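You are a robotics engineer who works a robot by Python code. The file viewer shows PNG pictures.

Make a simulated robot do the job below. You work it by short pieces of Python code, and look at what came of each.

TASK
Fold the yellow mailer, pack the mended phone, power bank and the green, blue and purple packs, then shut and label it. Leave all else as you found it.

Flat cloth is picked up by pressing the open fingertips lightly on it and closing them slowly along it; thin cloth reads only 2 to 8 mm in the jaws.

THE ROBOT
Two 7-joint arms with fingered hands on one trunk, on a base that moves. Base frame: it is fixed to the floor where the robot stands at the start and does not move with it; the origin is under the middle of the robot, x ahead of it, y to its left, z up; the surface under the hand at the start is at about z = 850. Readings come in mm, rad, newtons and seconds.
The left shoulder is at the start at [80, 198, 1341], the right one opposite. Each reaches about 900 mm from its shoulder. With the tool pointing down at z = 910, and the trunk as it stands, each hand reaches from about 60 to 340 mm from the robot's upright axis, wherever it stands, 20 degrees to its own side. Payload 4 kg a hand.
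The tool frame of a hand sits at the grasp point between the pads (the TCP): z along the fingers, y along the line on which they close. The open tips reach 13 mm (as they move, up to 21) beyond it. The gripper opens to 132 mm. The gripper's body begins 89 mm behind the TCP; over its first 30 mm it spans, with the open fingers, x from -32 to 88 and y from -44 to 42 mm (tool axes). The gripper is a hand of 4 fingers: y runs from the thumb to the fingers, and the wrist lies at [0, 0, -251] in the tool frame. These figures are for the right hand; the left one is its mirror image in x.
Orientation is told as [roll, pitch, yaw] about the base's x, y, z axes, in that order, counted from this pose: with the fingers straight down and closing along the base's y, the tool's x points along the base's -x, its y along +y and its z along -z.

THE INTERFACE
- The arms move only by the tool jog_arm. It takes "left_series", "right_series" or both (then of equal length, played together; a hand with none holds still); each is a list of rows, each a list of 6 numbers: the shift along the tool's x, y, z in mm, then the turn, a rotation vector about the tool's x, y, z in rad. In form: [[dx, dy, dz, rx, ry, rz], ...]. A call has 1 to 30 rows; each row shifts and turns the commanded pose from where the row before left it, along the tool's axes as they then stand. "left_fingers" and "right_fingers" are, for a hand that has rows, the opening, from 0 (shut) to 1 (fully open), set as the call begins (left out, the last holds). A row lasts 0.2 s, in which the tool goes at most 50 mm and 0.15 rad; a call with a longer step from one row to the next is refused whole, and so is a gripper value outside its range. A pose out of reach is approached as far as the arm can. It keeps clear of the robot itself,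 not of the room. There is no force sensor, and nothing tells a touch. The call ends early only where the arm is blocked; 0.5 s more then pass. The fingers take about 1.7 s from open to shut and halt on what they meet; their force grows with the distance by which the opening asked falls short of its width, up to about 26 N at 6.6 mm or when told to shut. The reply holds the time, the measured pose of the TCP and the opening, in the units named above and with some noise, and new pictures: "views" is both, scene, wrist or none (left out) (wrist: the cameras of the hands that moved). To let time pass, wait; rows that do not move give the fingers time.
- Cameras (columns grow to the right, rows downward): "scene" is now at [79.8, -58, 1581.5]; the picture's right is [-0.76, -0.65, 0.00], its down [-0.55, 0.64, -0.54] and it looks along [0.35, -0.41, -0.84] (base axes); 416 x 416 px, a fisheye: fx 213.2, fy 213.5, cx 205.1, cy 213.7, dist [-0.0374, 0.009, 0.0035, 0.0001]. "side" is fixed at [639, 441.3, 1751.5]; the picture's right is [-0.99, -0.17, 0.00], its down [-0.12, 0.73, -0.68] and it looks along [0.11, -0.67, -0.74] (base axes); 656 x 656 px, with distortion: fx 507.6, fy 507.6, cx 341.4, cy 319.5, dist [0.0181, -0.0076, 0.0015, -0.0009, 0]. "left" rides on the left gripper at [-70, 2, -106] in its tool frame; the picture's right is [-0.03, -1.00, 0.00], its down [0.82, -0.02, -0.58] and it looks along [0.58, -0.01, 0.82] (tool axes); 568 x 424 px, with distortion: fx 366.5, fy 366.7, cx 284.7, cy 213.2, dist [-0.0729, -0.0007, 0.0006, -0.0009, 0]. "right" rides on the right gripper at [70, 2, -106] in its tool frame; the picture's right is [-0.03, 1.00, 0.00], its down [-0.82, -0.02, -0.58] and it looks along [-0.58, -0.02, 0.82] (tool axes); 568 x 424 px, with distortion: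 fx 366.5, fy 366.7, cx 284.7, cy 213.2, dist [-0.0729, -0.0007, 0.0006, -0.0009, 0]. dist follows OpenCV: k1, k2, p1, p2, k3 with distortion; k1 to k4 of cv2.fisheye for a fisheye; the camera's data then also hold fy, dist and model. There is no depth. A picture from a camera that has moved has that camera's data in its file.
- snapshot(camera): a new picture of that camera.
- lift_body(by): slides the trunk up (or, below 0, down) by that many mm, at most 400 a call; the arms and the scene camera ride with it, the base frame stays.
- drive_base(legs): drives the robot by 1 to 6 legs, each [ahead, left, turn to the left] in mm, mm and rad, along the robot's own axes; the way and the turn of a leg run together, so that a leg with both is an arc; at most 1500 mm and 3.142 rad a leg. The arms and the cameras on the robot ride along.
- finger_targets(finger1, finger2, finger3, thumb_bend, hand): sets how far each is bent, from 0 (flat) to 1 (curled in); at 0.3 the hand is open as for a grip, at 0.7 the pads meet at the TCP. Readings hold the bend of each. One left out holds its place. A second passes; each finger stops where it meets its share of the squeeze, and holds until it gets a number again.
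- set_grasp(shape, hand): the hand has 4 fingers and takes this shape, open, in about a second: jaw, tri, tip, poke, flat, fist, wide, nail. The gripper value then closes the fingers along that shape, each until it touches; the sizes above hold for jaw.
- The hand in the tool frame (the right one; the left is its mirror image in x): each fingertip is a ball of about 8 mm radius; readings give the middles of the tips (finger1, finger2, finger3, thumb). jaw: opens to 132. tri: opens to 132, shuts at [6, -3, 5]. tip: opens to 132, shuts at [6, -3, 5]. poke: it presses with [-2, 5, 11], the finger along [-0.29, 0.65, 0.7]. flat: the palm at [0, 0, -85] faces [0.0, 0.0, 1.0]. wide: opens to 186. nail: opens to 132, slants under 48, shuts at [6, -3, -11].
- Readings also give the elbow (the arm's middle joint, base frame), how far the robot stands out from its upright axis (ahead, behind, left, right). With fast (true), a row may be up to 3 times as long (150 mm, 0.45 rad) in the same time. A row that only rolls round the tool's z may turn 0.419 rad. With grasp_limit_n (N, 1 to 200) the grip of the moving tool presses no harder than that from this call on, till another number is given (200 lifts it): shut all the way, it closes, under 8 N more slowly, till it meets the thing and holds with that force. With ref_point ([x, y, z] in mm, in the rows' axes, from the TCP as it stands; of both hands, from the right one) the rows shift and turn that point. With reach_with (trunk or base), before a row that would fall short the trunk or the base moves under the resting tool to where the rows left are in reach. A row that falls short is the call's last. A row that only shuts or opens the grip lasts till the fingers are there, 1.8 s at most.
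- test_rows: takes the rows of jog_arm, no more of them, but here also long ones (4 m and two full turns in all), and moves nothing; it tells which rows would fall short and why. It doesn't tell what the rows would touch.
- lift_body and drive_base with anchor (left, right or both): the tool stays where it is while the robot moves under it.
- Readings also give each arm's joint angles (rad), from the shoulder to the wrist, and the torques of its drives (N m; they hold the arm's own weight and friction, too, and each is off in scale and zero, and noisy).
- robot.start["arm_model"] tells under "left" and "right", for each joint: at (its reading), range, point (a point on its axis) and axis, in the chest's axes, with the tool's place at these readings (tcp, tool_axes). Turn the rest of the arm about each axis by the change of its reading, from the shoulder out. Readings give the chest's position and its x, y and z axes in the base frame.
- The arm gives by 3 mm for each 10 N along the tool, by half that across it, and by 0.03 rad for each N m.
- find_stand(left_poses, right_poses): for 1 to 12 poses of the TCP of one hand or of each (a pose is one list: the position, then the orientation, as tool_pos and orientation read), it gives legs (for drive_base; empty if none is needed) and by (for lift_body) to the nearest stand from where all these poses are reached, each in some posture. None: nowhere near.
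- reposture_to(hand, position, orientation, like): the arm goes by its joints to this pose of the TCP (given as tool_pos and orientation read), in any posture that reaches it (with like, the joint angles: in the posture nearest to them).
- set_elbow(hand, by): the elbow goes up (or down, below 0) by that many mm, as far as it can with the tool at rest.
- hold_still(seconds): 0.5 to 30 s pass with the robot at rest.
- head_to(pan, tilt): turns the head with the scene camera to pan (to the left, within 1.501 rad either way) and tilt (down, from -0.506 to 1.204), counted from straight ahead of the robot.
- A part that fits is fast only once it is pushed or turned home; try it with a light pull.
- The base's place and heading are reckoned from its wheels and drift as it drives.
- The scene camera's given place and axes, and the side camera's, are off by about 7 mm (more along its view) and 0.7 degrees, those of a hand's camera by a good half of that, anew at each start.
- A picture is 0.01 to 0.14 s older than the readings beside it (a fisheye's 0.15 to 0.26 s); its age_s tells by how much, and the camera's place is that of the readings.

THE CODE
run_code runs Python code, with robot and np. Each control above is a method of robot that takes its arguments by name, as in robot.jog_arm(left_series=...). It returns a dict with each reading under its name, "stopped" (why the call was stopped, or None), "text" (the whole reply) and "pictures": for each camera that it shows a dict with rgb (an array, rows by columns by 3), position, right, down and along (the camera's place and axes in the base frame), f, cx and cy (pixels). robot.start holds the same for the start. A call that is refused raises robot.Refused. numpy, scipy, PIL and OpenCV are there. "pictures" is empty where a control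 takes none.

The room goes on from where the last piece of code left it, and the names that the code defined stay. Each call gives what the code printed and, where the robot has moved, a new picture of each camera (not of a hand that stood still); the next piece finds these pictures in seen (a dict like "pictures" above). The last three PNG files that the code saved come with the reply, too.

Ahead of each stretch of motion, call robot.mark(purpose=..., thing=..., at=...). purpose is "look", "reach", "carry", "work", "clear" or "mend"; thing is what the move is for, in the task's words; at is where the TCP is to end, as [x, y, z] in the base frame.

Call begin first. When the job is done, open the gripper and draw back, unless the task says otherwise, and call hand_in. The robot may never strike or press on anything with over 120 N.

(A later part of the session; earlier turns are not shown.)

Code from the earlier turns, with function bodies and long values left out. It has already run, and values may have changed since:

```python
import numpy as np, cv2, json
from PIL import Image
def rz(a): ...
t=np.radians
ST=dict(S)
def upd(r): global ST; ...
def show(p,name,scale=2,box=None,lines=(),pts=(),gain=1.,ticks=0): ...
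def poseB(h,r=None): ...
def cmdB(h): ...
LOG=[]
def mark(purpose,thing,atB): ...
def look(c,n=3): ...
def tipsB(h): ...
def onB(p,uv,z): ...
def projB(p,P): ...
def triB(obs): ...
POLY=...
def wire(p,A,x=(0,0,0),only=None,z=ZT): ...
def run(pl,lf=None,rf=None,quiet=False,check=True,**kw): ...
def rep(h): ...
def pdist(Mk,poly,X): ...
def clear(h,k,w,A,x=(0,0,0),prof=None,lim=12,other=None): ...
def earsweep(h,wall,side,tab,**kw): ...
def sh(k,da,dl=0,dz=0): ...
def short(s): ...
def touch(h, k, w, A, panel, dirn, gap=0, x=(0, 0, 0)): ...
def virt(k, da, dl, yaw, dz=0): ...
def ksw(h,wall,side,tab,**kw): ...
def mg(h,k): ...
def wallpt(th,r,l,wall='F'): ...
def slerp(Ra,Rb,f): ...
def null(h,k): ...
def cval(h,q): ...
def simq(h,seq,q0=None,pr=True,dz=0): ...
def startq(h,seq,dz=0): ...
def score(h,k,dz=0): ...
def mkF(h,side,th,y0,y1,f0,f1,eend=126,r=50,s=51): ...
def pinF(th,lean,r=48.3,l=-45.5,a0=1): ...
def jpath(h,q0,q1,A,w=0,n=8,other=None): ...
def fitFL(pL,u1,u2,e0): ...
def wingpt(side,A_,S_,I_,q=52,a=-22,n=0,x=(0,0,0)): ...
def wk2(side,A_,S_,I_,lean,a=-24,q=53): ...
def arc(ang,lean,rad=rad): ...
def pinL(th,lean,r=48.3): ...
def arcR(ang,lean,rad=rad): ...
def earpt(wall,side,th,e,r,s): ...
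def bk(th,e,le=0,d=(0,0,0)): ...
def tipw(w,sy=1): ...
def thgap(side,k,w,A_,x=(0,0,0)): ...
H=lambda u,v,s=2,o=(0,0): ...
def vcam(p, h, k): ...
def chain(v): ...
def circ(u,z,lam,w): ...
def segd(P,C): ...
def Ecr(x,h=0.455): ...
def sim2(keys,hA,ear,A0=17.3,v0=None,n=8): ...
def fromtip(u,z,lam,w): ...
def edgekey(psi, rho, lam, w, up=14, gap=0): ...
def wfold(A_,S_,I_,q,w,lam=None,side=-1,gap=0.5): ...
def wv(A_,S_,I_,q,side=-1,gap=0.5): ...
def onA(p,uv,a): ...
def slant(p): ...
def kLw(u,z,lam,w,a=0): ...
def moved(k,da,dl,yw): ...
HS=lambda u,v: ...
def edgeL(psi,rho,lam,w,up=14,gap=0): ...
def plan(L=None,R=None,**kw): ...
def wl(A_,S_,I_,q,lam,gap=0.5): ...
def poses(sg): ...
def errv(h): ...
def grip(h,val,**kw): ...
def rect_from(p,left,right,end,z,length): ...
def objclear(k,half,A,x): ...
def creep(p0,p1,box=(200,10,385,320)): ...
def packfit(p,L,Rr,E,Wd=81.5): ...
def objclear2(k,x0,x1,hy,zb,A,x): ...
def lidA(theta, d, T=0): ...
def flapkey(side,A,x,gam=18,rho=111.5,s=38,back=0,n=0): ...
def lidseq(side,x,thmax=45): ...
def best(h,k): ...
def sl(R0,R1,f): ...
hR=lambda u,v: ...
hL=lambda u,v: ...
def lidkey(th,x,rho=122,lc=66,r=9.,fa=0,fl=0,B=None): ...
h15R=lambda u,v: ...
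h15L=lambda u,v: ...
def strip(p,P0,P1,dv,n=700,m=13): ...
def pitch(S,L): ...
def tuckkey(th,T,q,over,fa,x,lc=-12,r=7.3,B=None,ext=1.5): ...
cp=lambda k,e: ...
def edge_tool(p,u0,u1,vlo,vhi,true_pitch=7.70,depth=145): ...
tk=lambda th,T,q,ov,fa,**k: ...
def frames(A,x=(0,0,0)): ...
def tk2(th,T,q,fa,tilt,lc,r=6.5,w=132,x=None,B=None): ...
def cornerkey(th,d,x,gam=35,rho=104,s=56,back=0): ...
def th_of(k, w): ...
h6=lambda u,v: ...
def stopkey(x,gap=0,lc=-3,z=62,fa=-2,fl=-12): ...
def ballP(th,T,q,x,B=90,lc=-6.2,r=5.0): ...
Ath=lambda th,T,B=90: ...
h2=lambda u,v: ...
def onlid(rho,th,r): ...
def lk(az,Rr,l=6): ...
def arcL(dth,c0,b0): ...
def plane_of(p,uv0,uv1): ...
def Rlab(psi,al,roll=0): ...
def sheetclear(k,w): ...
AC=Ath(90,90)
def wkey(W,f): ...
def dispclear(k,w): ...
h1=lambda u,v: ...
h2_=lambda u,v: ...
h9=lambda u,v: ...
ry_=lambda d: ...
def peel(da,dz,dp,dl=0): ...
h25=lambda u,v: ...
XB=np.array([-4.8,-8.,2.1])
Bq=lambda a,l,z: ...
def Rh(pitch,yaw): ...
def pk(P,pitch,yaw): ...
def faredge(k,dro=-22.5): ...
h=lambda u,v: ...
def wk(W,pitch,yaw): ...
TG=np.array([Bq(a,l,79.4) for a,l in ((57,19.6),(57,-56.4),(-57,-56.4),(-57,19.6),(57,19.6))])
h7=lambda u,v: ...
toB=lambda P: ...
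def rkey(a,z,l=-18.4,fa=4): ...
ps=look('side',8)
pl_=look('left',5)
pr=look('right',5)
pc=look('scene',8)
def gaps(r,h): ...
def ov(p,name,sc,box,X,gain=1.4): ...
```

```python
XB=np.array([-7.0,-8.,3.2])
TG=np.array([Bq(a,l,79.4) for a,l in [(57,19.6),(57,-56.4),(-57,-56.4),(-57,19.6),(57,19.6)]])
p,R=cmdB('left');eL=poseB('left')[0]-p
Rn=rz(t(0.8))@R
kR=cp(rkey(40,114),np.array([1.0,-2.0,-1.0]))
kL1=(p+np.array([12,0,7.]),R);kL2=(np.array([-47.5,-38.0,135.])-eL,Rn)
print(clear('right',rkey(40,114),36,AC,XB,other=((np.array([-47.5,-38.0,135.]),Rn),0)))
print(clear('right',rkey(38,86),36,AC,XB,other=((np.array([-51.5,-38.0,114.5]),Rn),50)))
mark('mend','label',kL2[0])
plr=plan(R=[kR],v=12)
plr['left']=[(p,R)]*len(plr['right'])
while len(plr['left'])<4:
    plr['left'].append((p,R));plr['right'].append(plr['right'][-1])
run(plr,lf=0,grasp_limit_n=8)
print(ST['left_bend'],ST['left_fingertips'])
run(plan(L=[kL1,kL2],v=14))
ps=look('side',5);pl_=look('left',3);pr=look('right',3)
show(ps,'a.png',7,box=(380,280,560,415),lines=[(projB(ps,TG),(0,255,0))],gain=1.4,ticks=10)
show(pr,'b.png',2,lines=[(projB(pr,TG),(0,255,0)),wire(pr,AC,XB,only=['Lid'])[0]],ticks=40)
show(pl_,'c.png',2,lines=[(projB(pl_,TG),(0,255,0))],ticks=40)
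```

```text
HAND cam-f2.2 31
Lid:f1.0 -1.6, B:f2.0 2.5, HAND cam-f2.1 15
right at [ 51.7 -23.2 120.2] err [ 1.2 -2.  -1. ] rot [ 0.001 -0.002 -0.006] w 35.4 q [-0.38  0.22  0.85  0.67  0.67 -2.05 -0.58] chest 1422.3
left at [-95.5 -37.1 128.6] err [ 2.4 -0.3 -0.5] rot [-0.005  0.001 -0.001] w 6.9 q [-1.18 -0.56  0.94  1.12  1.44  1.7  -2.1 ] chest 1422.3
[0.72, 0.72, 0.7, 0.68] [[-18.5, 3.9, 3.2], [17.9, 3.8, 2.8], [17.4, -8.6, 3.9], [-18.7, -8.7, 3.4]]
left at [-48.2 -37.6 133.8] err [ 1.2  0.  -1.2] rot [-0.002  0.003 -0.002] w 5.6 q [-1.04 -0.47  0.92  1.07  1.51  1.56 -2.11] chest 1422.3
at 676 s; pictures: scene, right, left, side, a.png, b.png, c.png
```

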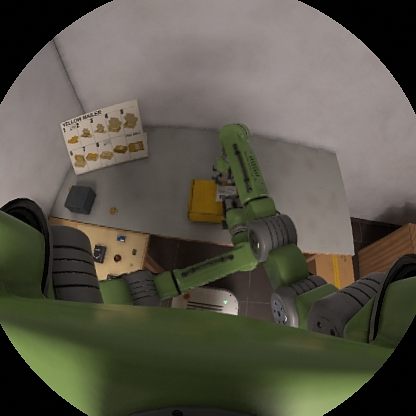

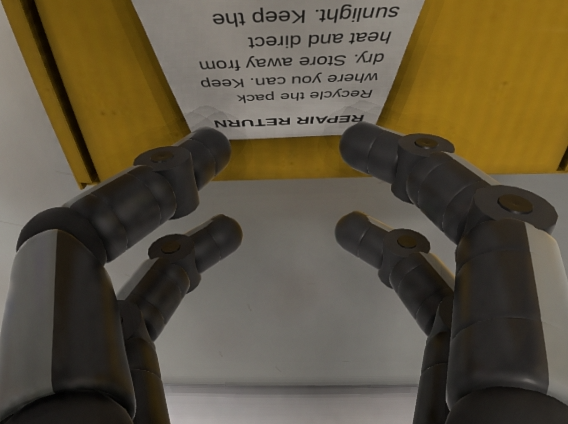

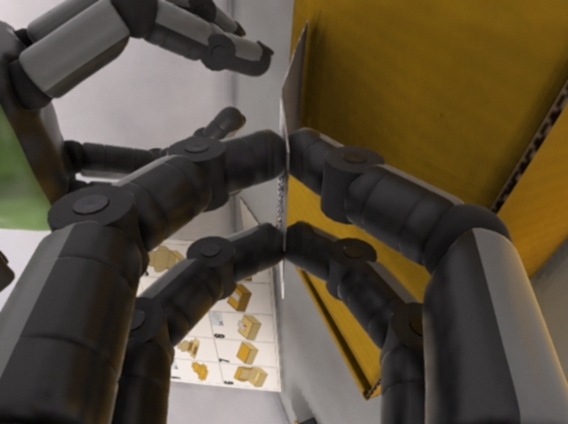

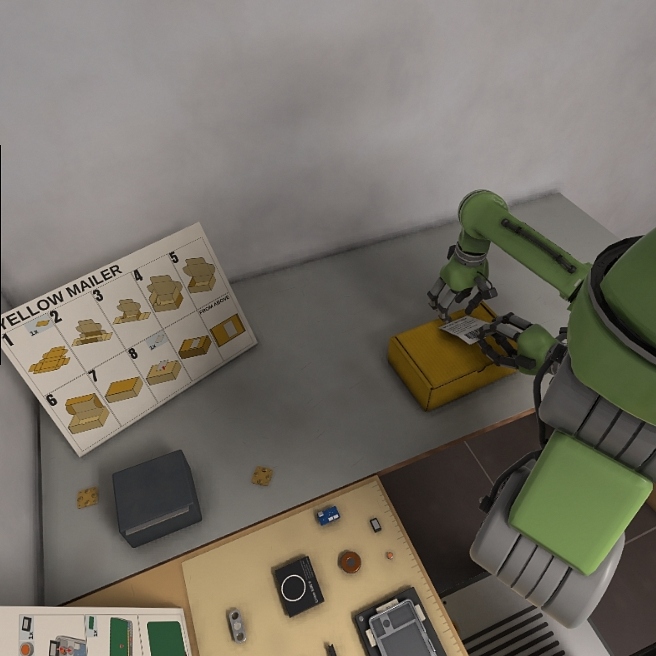

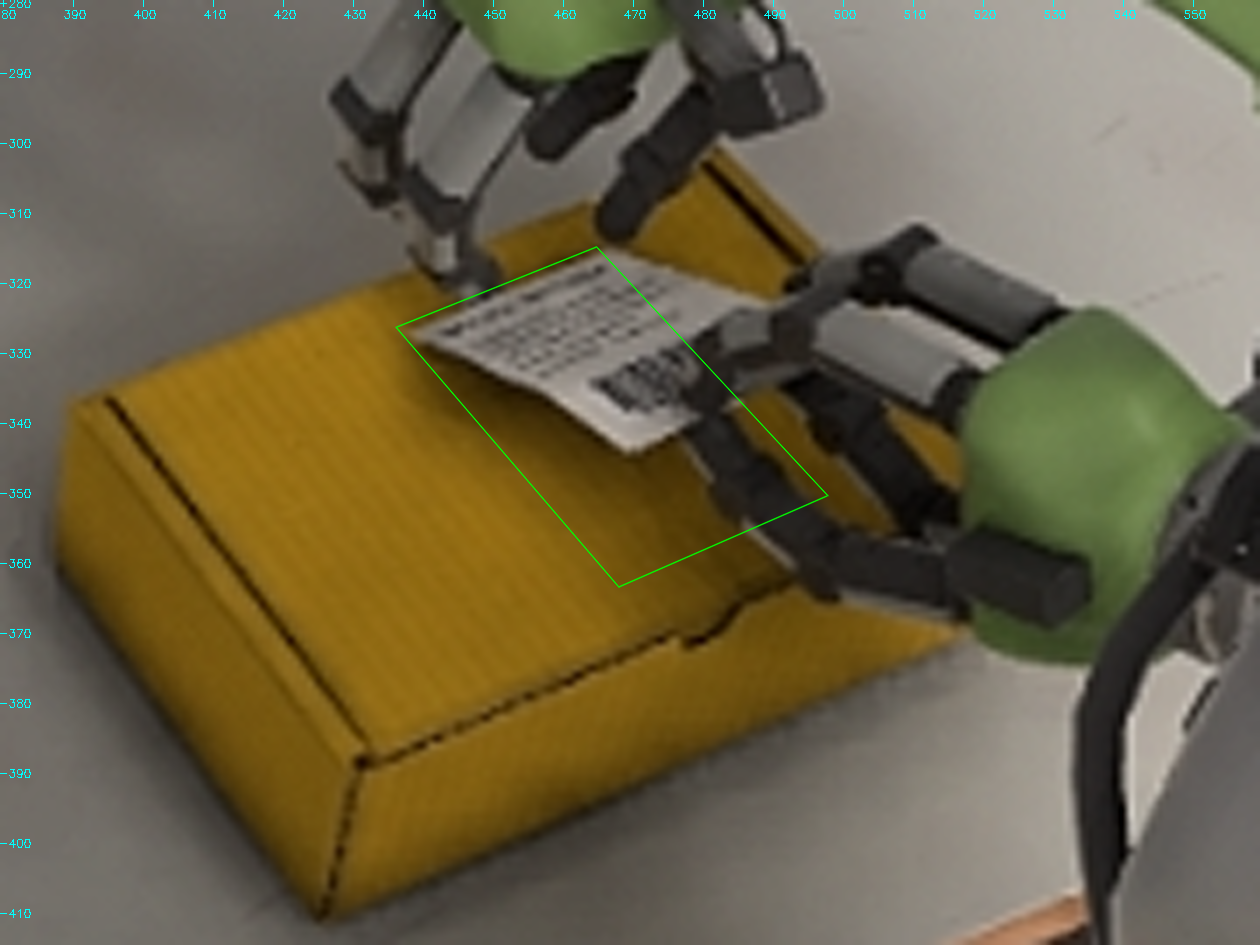

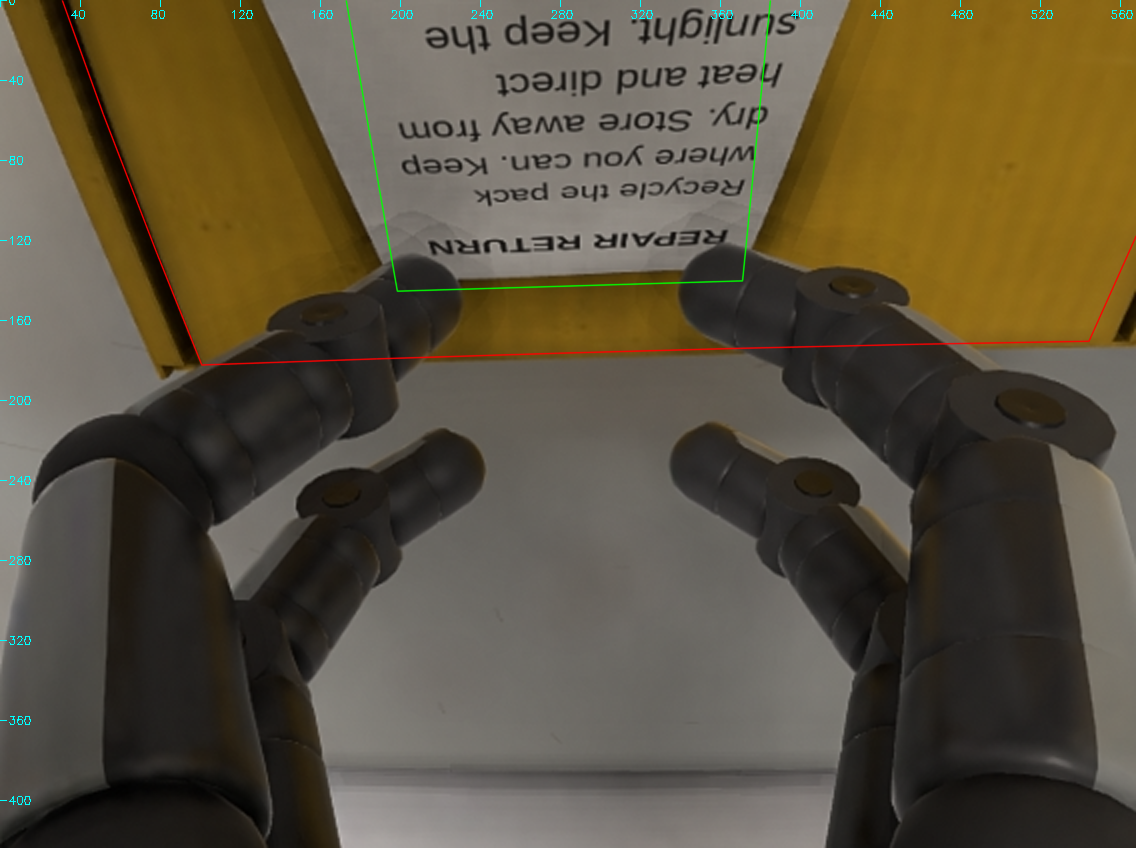

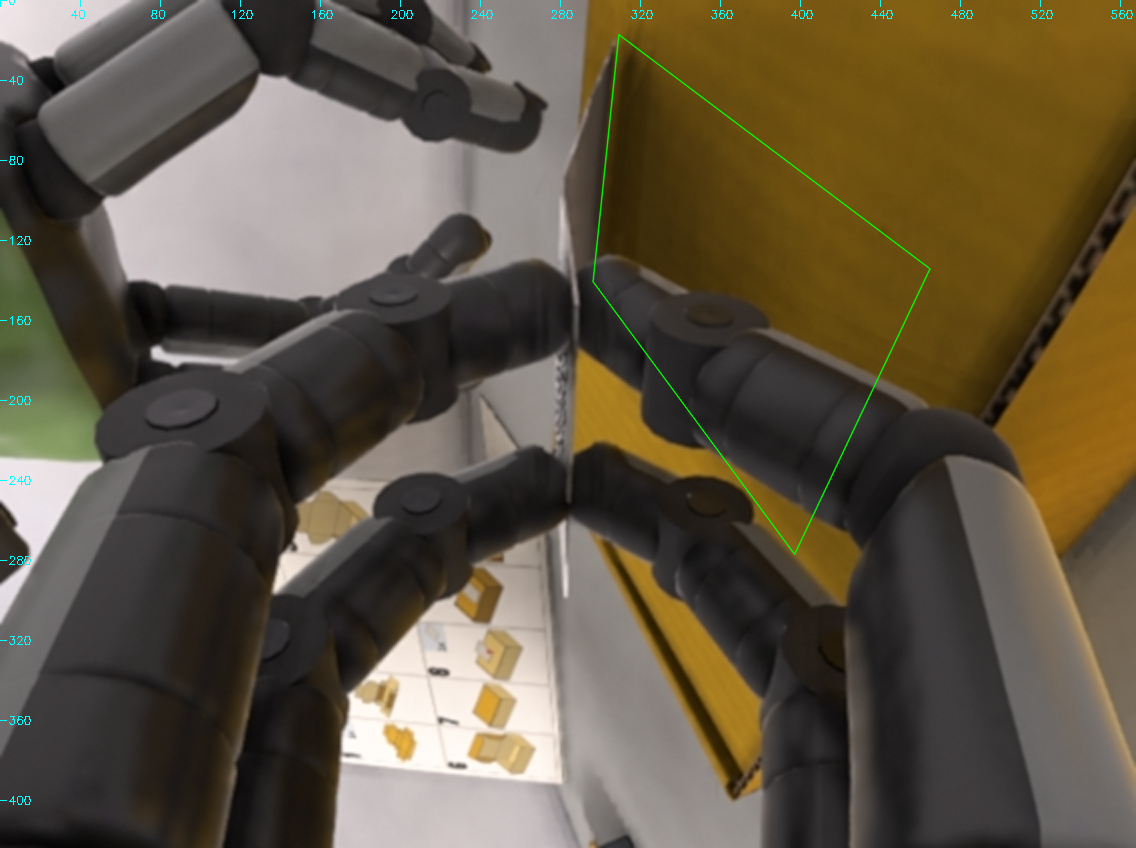

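```python
print(triB([(pr,(196,140)),(ps,(467.5,315.5))]),triB([(pr,(375,135)),(ps,(437.5,327.8))]))
p,R=cmdB('left');eL=np.array([1.8,0.3,0.3])
kL=(np.array([-51.0,-37.8,114.5])-eL,R)
print(clear('left',(kL[0]+eL,R),2,AC,XB))
mark('carry','label',kL[0])
run(plan(L=[kL],v=8))
print([toB(x) for x in tipsB('left')])
ps=look('side',5);pl_=look('left',3);pr=look('right',3)
show(ps,'a.png',7,box=(380,280,560,415),lines=[(projB(ps,TG),(0,255,0))],gain=1.4,ticks=10)
show(pr,'b.png',2,lines=[(projB(pr,TG),(0,255,0)),wire(pr,AC,XB,only=['Lid'])[0]],ticks=40)
show(pl_,'c.png',2,lines=[(projB(pl_,TG),(0,255,0))],ticks=40)
```

```text
(array([ 45.2, -60.4,  86.5]), [array([-1.4, -3.3]), array([-0.5, -0.5])]) (array([44. , 15.2, 81.2]), [array([-0.5, -3.1]), array([-0.3, -0.5])])
Lid:th.1.25 7.2, F:th.1.5 7.4, T:th.1.5 8.2
left at [-51.2 -39.4 114.8] err [ 1.6 -1.3  0.6] rot [-0.002  0.003 -0.002] w 5.5 q [-1.05 -0.44  0.87  1.03  1.5   1.55 -2.05] chest 1422.3
[array([-39. , -45.5, 116.7]), array([-46.4, -11. , 118.6]), array([-48.8, -11.5, 105.8]), array([-43. , -47. , 103.9])]
at 677 s; pictures: scene, left, side, a.png, b.png, c.png
```

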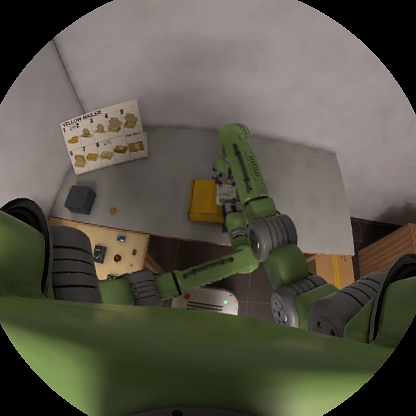

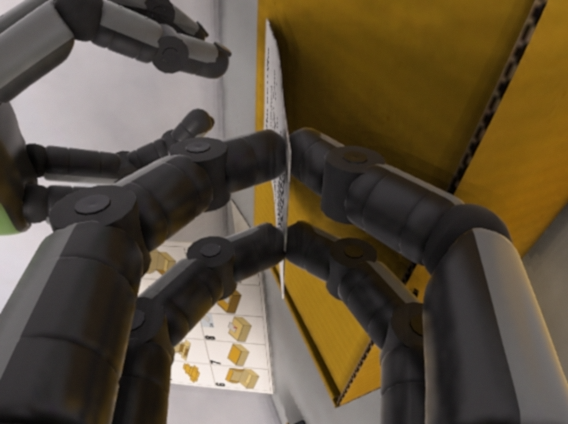

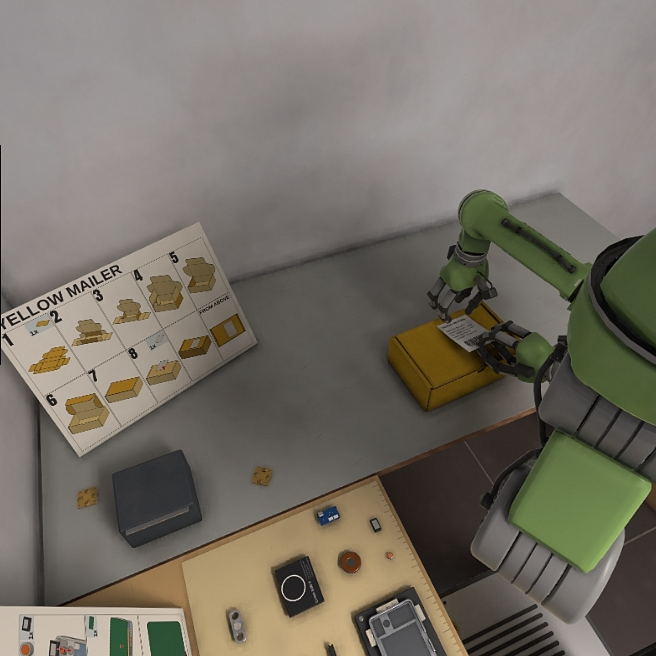

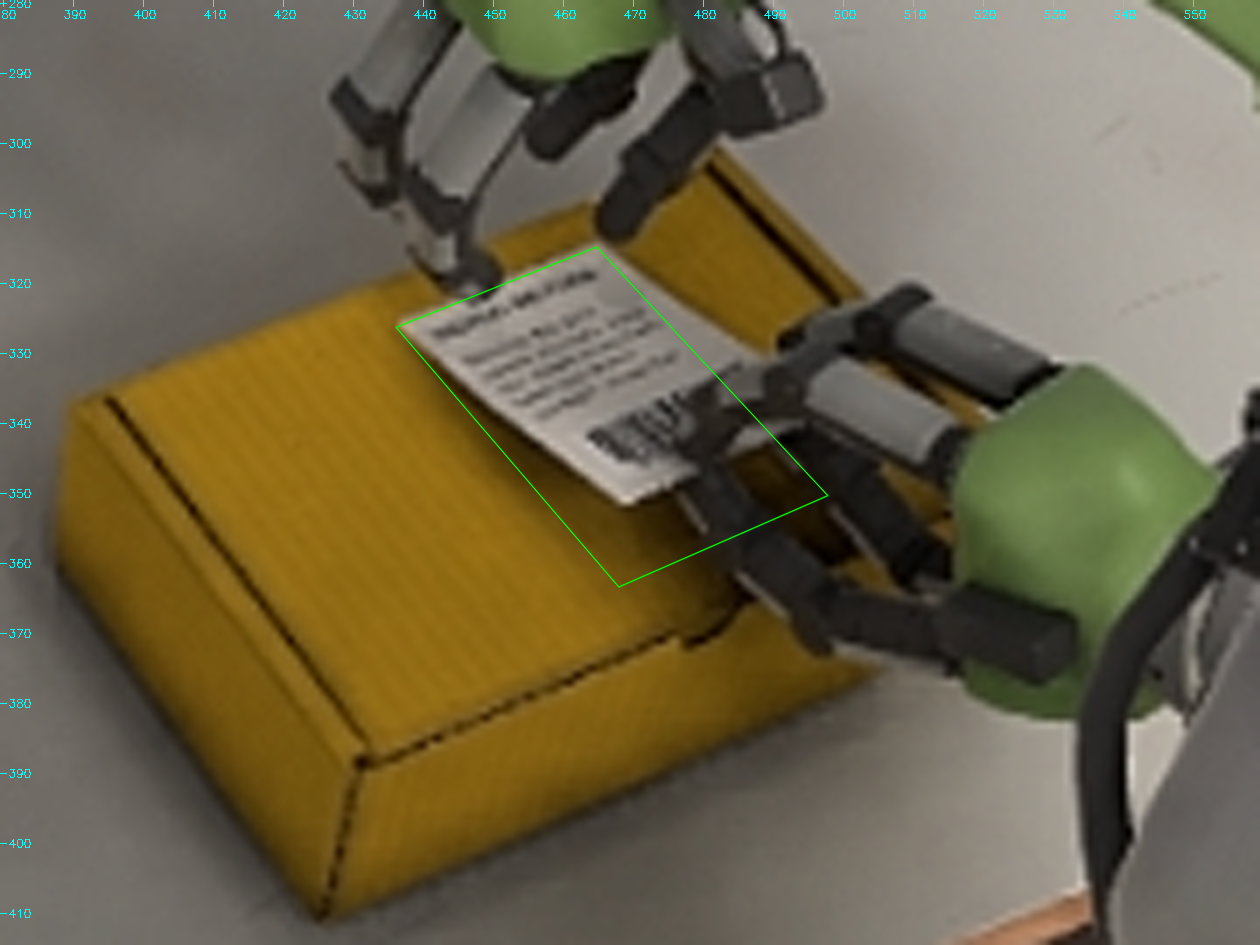

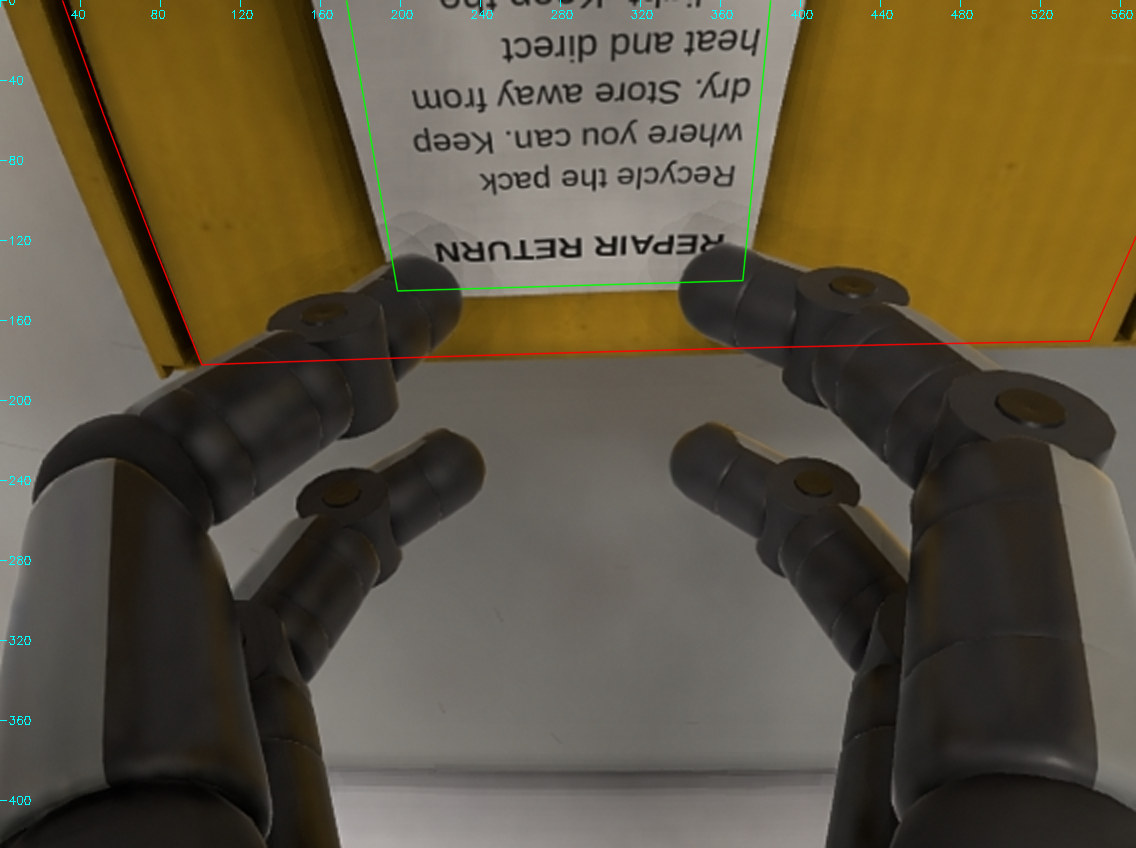

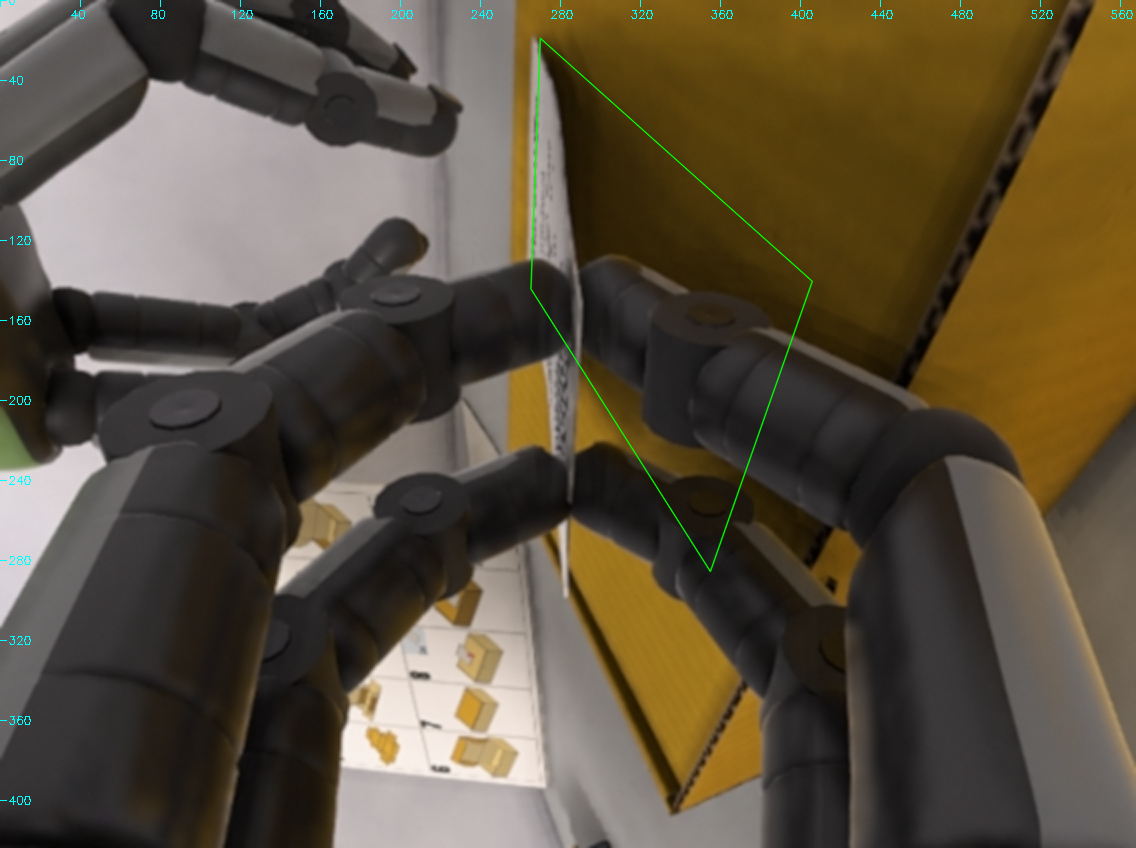

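```python
eR=np.array([1.0,-1.5,-1.0])
k1=cp(rkey(42,95),eR);k2=cp(rkey(42,84.5),eR)
mark('work','label',k2[0])
run(plan(R=[k1,k2],v=12),grasp_limit_n=200)
print([toB(x) for x in tipsB('right')])
pr0=look('right',3)
mark('clear','label',poseB('left')[0])
r=upd(robot.finger_targets(finger1=0.58,finger2=0.58,hand='left'));print(r['stopped'],ST['left_bend'],ST['left_fingertips'],ST['left_gripper_width'])
ps=look('side',5);pl_=look('left',3);pr=look('right',3)
show(ps,'a.png',7,box=(380,280,560,415),lines=[(projB(ps,TG),(0,255,0))],gain=1.4,ticks=10)
im=np.hstack([show(pr0,None,1.5),show(pr,None,1.5,lines=[(projB(pr,TG),(0,255,0))])]);Image.fromarray(im).save('b.png')
show(pl_,'c.png',2,ticks=40)
rep('left');rep('right')
```

```text
right at [ 54.4 -23.9  94.6] err [ 1.8 -2.3  2.9] rot [-0.001 -0.    -0.006] w 36.6 q [-0.37  0.25  0.76  0.66  0.62 -1.96 -0.64] chest 1420.9
[array([43.2,  6.2, 88.2]), array([77.6,  6.6, 90.8]), array([ 78.1, -45.6,  91. ]), array([ 42.2, -45. ,  88.5])]
None [0.69, 0.69, 0.7, 0.68] [[-18.3, 10.1, 3.4], [17.6, 10.4, 3.0], [17.4, -8.6, 3.9], [-18.6, -9.8, 3.7]] 4.8
left at [-50.4 -38.7 114. ] err [ 2.4 -0.6 -0.2] rot [-0.002  0.003 -0.002] w 4.8 q [-1.05 -0.44  0.87  1.03  1.5   1.54 -2.04] chest 1420.8
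right at [ 54.8 -23.9  94.5] err [ 2.3 -2.4  2.8] rot [ 0.002 -0.    -0.003] w 36.6 q [-0.37  0.25  0.76  0.65  0.62 -1.96 -0.64] chest 1420.8
at 679 s; pictures: scene, right, side, a.png, b.png, c.png
```

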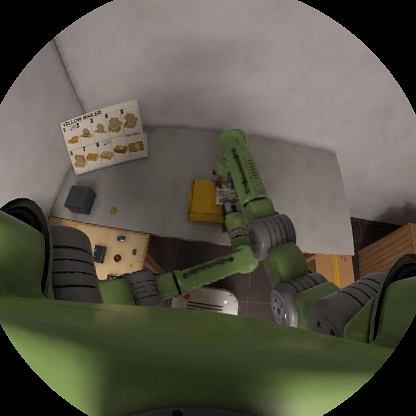

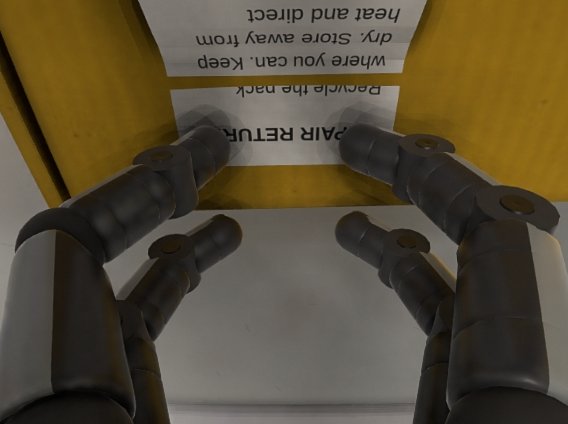

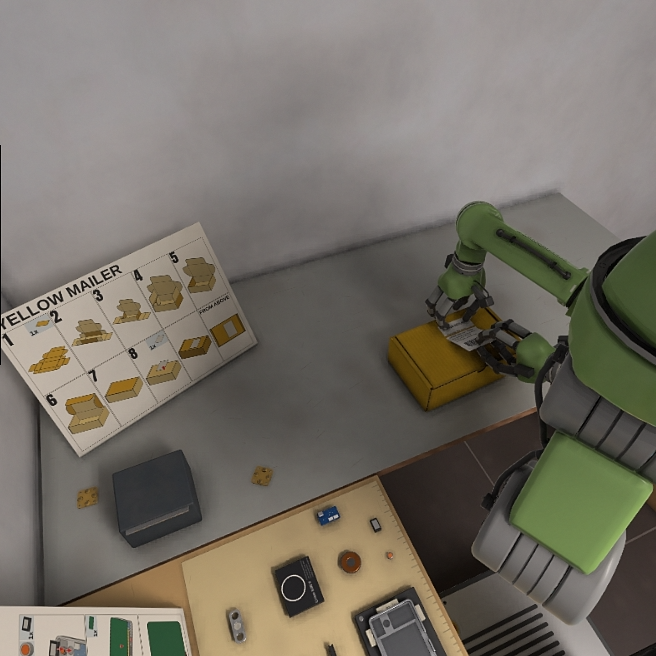

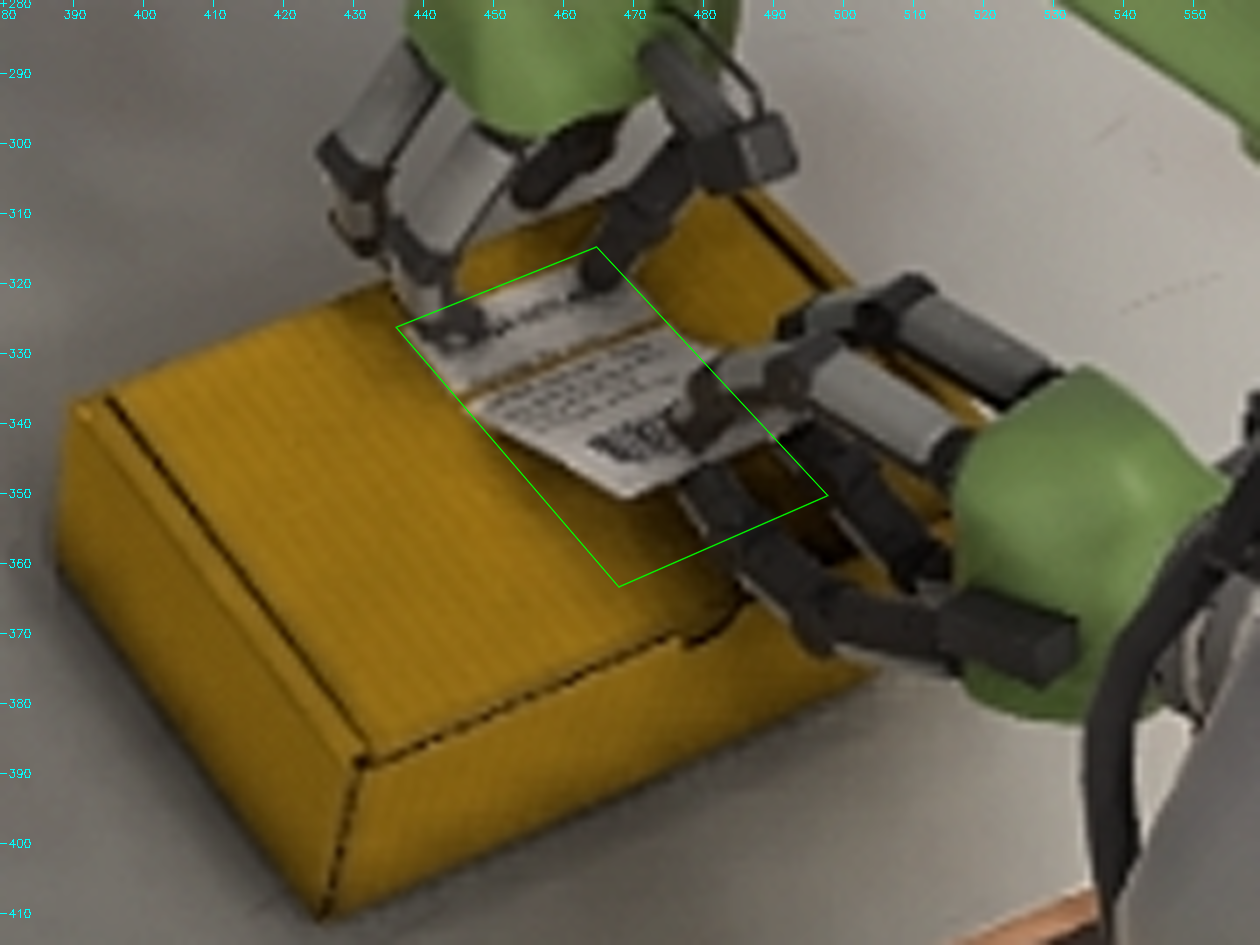

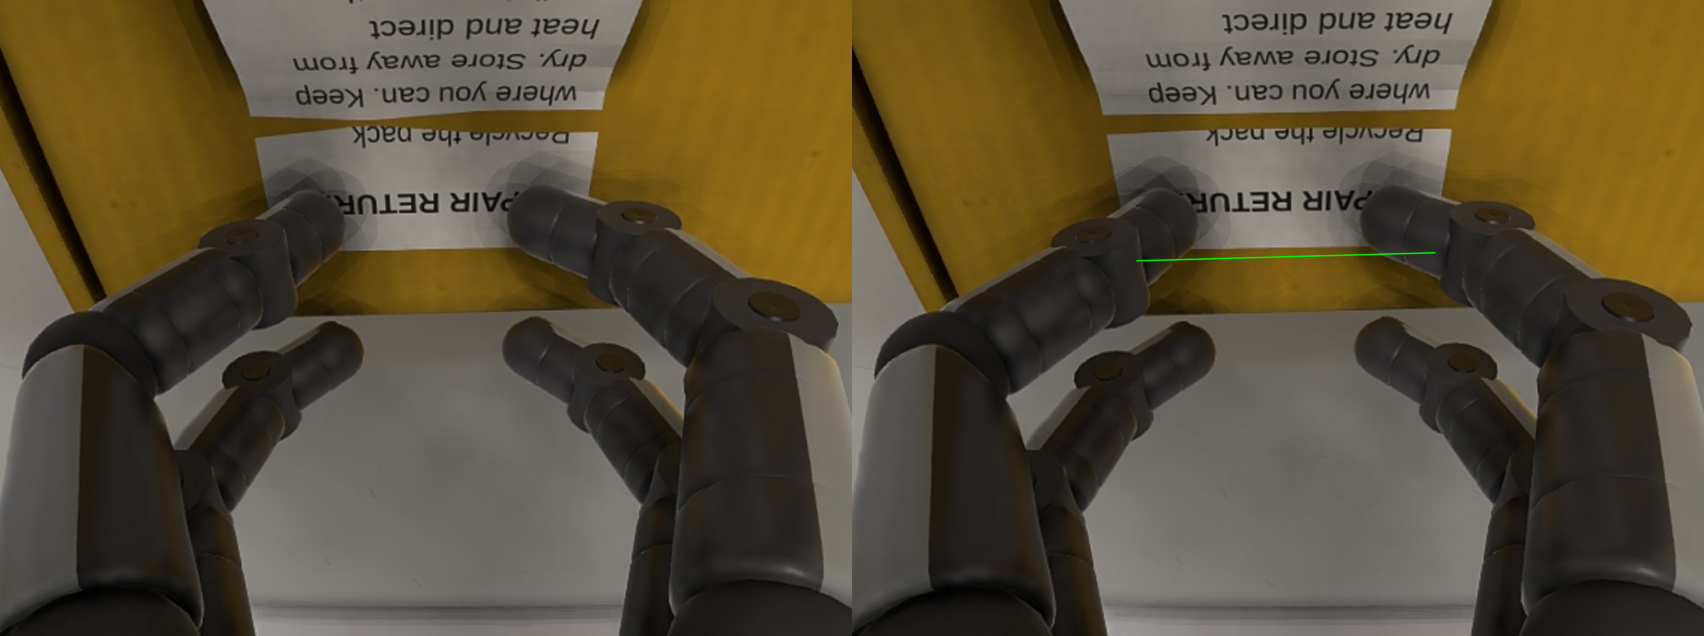

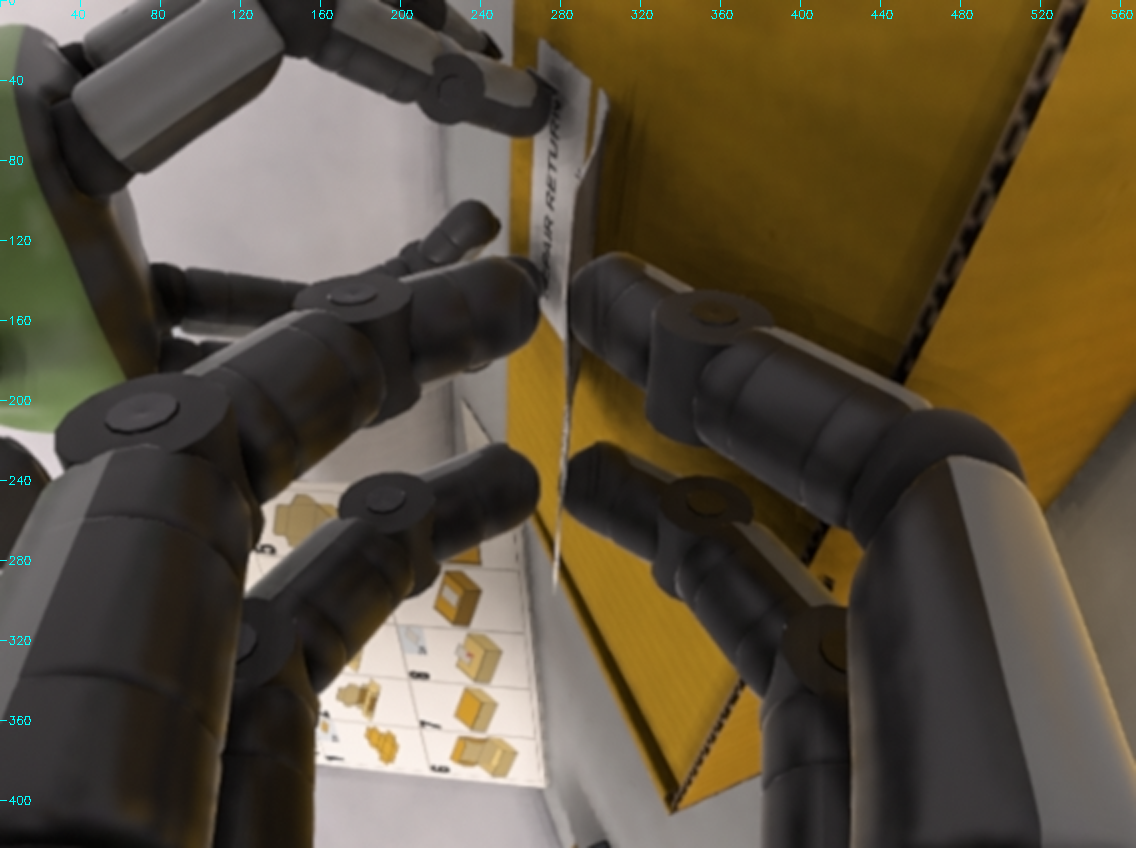

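```python
s=robot.snapshot(camera='left');print(s['text'][:900])
pl_=look('left',3)
show(pl_,'c.png',3,box=(160,0,420,320),ticks=20)
```

```text
taken
at 679 s; pictures: c.png
```

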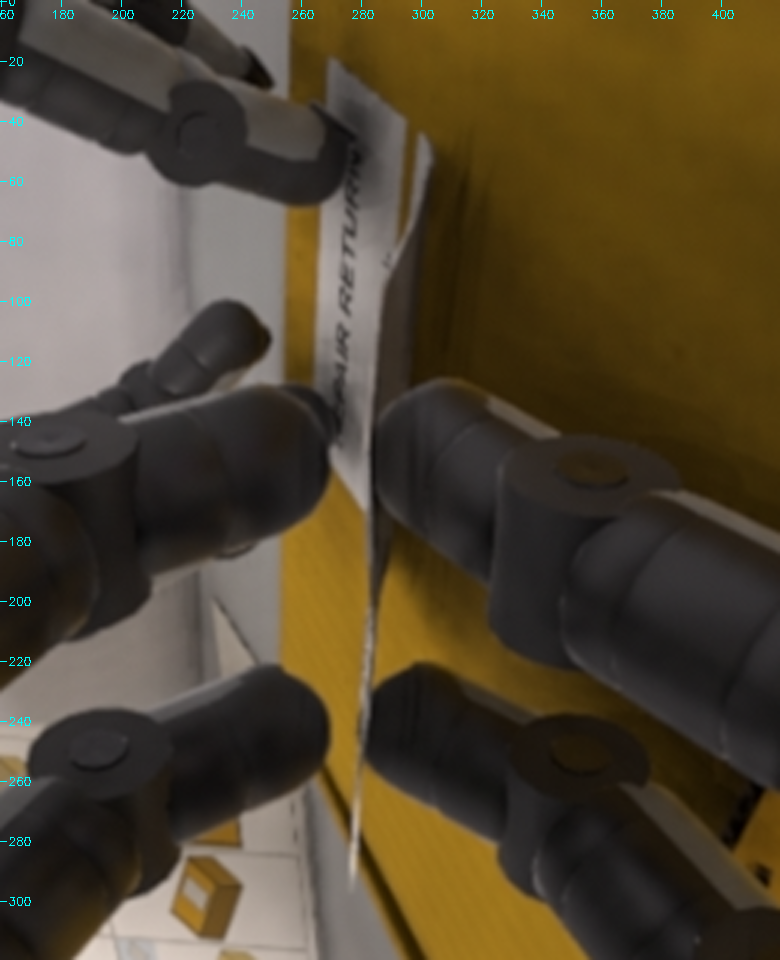

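```python
p,R=cmdB('left');u=rz(t(XB[2]))@np.array([-1,0,0.])
mark('clear','label',p+u*7)
run({'left':[(p+u*3,R),(p+u*7,R)]})
print(ST['left_bend'],ST['left_fingertips']);rep('right')
ps=look('side',5);pl_=look('left',3);pr=look('right',3)
show(ps,'a.png',7,box=(380,280,560,415),lines=[(projB(ps,TG),(0,255,0))],gain=1.4,ticks=10)
show(pr,'b.png',1.5,lines=[(projB(pr,TG),(0,255,0))])
show(pl_,'c.png',3,box=(160,0,420,320),ticks=20)
```

```text
left at [-56.6 -37.9 113. ] err [ 3.2  0.6 -1.2] rot [-0.002  0.003 -0.002] w 9.9 q [-1.06 -0.44  0.87  1.03  1.5   1.56 -2.04] chest 1421.6
[0.67, 0.68, 0.68, 0.68] [[-17.6, 14.1, 3.6], [18.1, 13.9, 4.2], [17.9, -10.7, 6.6], [-19.5, -11.0, 4.8]]
right at [ 54.4 -22.3  95. ] err [ 1.8 -0.8  3.3] rot [ 0.005  0.002 -0.   ] w 34.7 q [-0.37  0.25  0.77  0.66  0.63 -1.96 -0.64] chest 1421.6
at 680 s; pictures: scene, left, side, a.png, b.png, c.png
```

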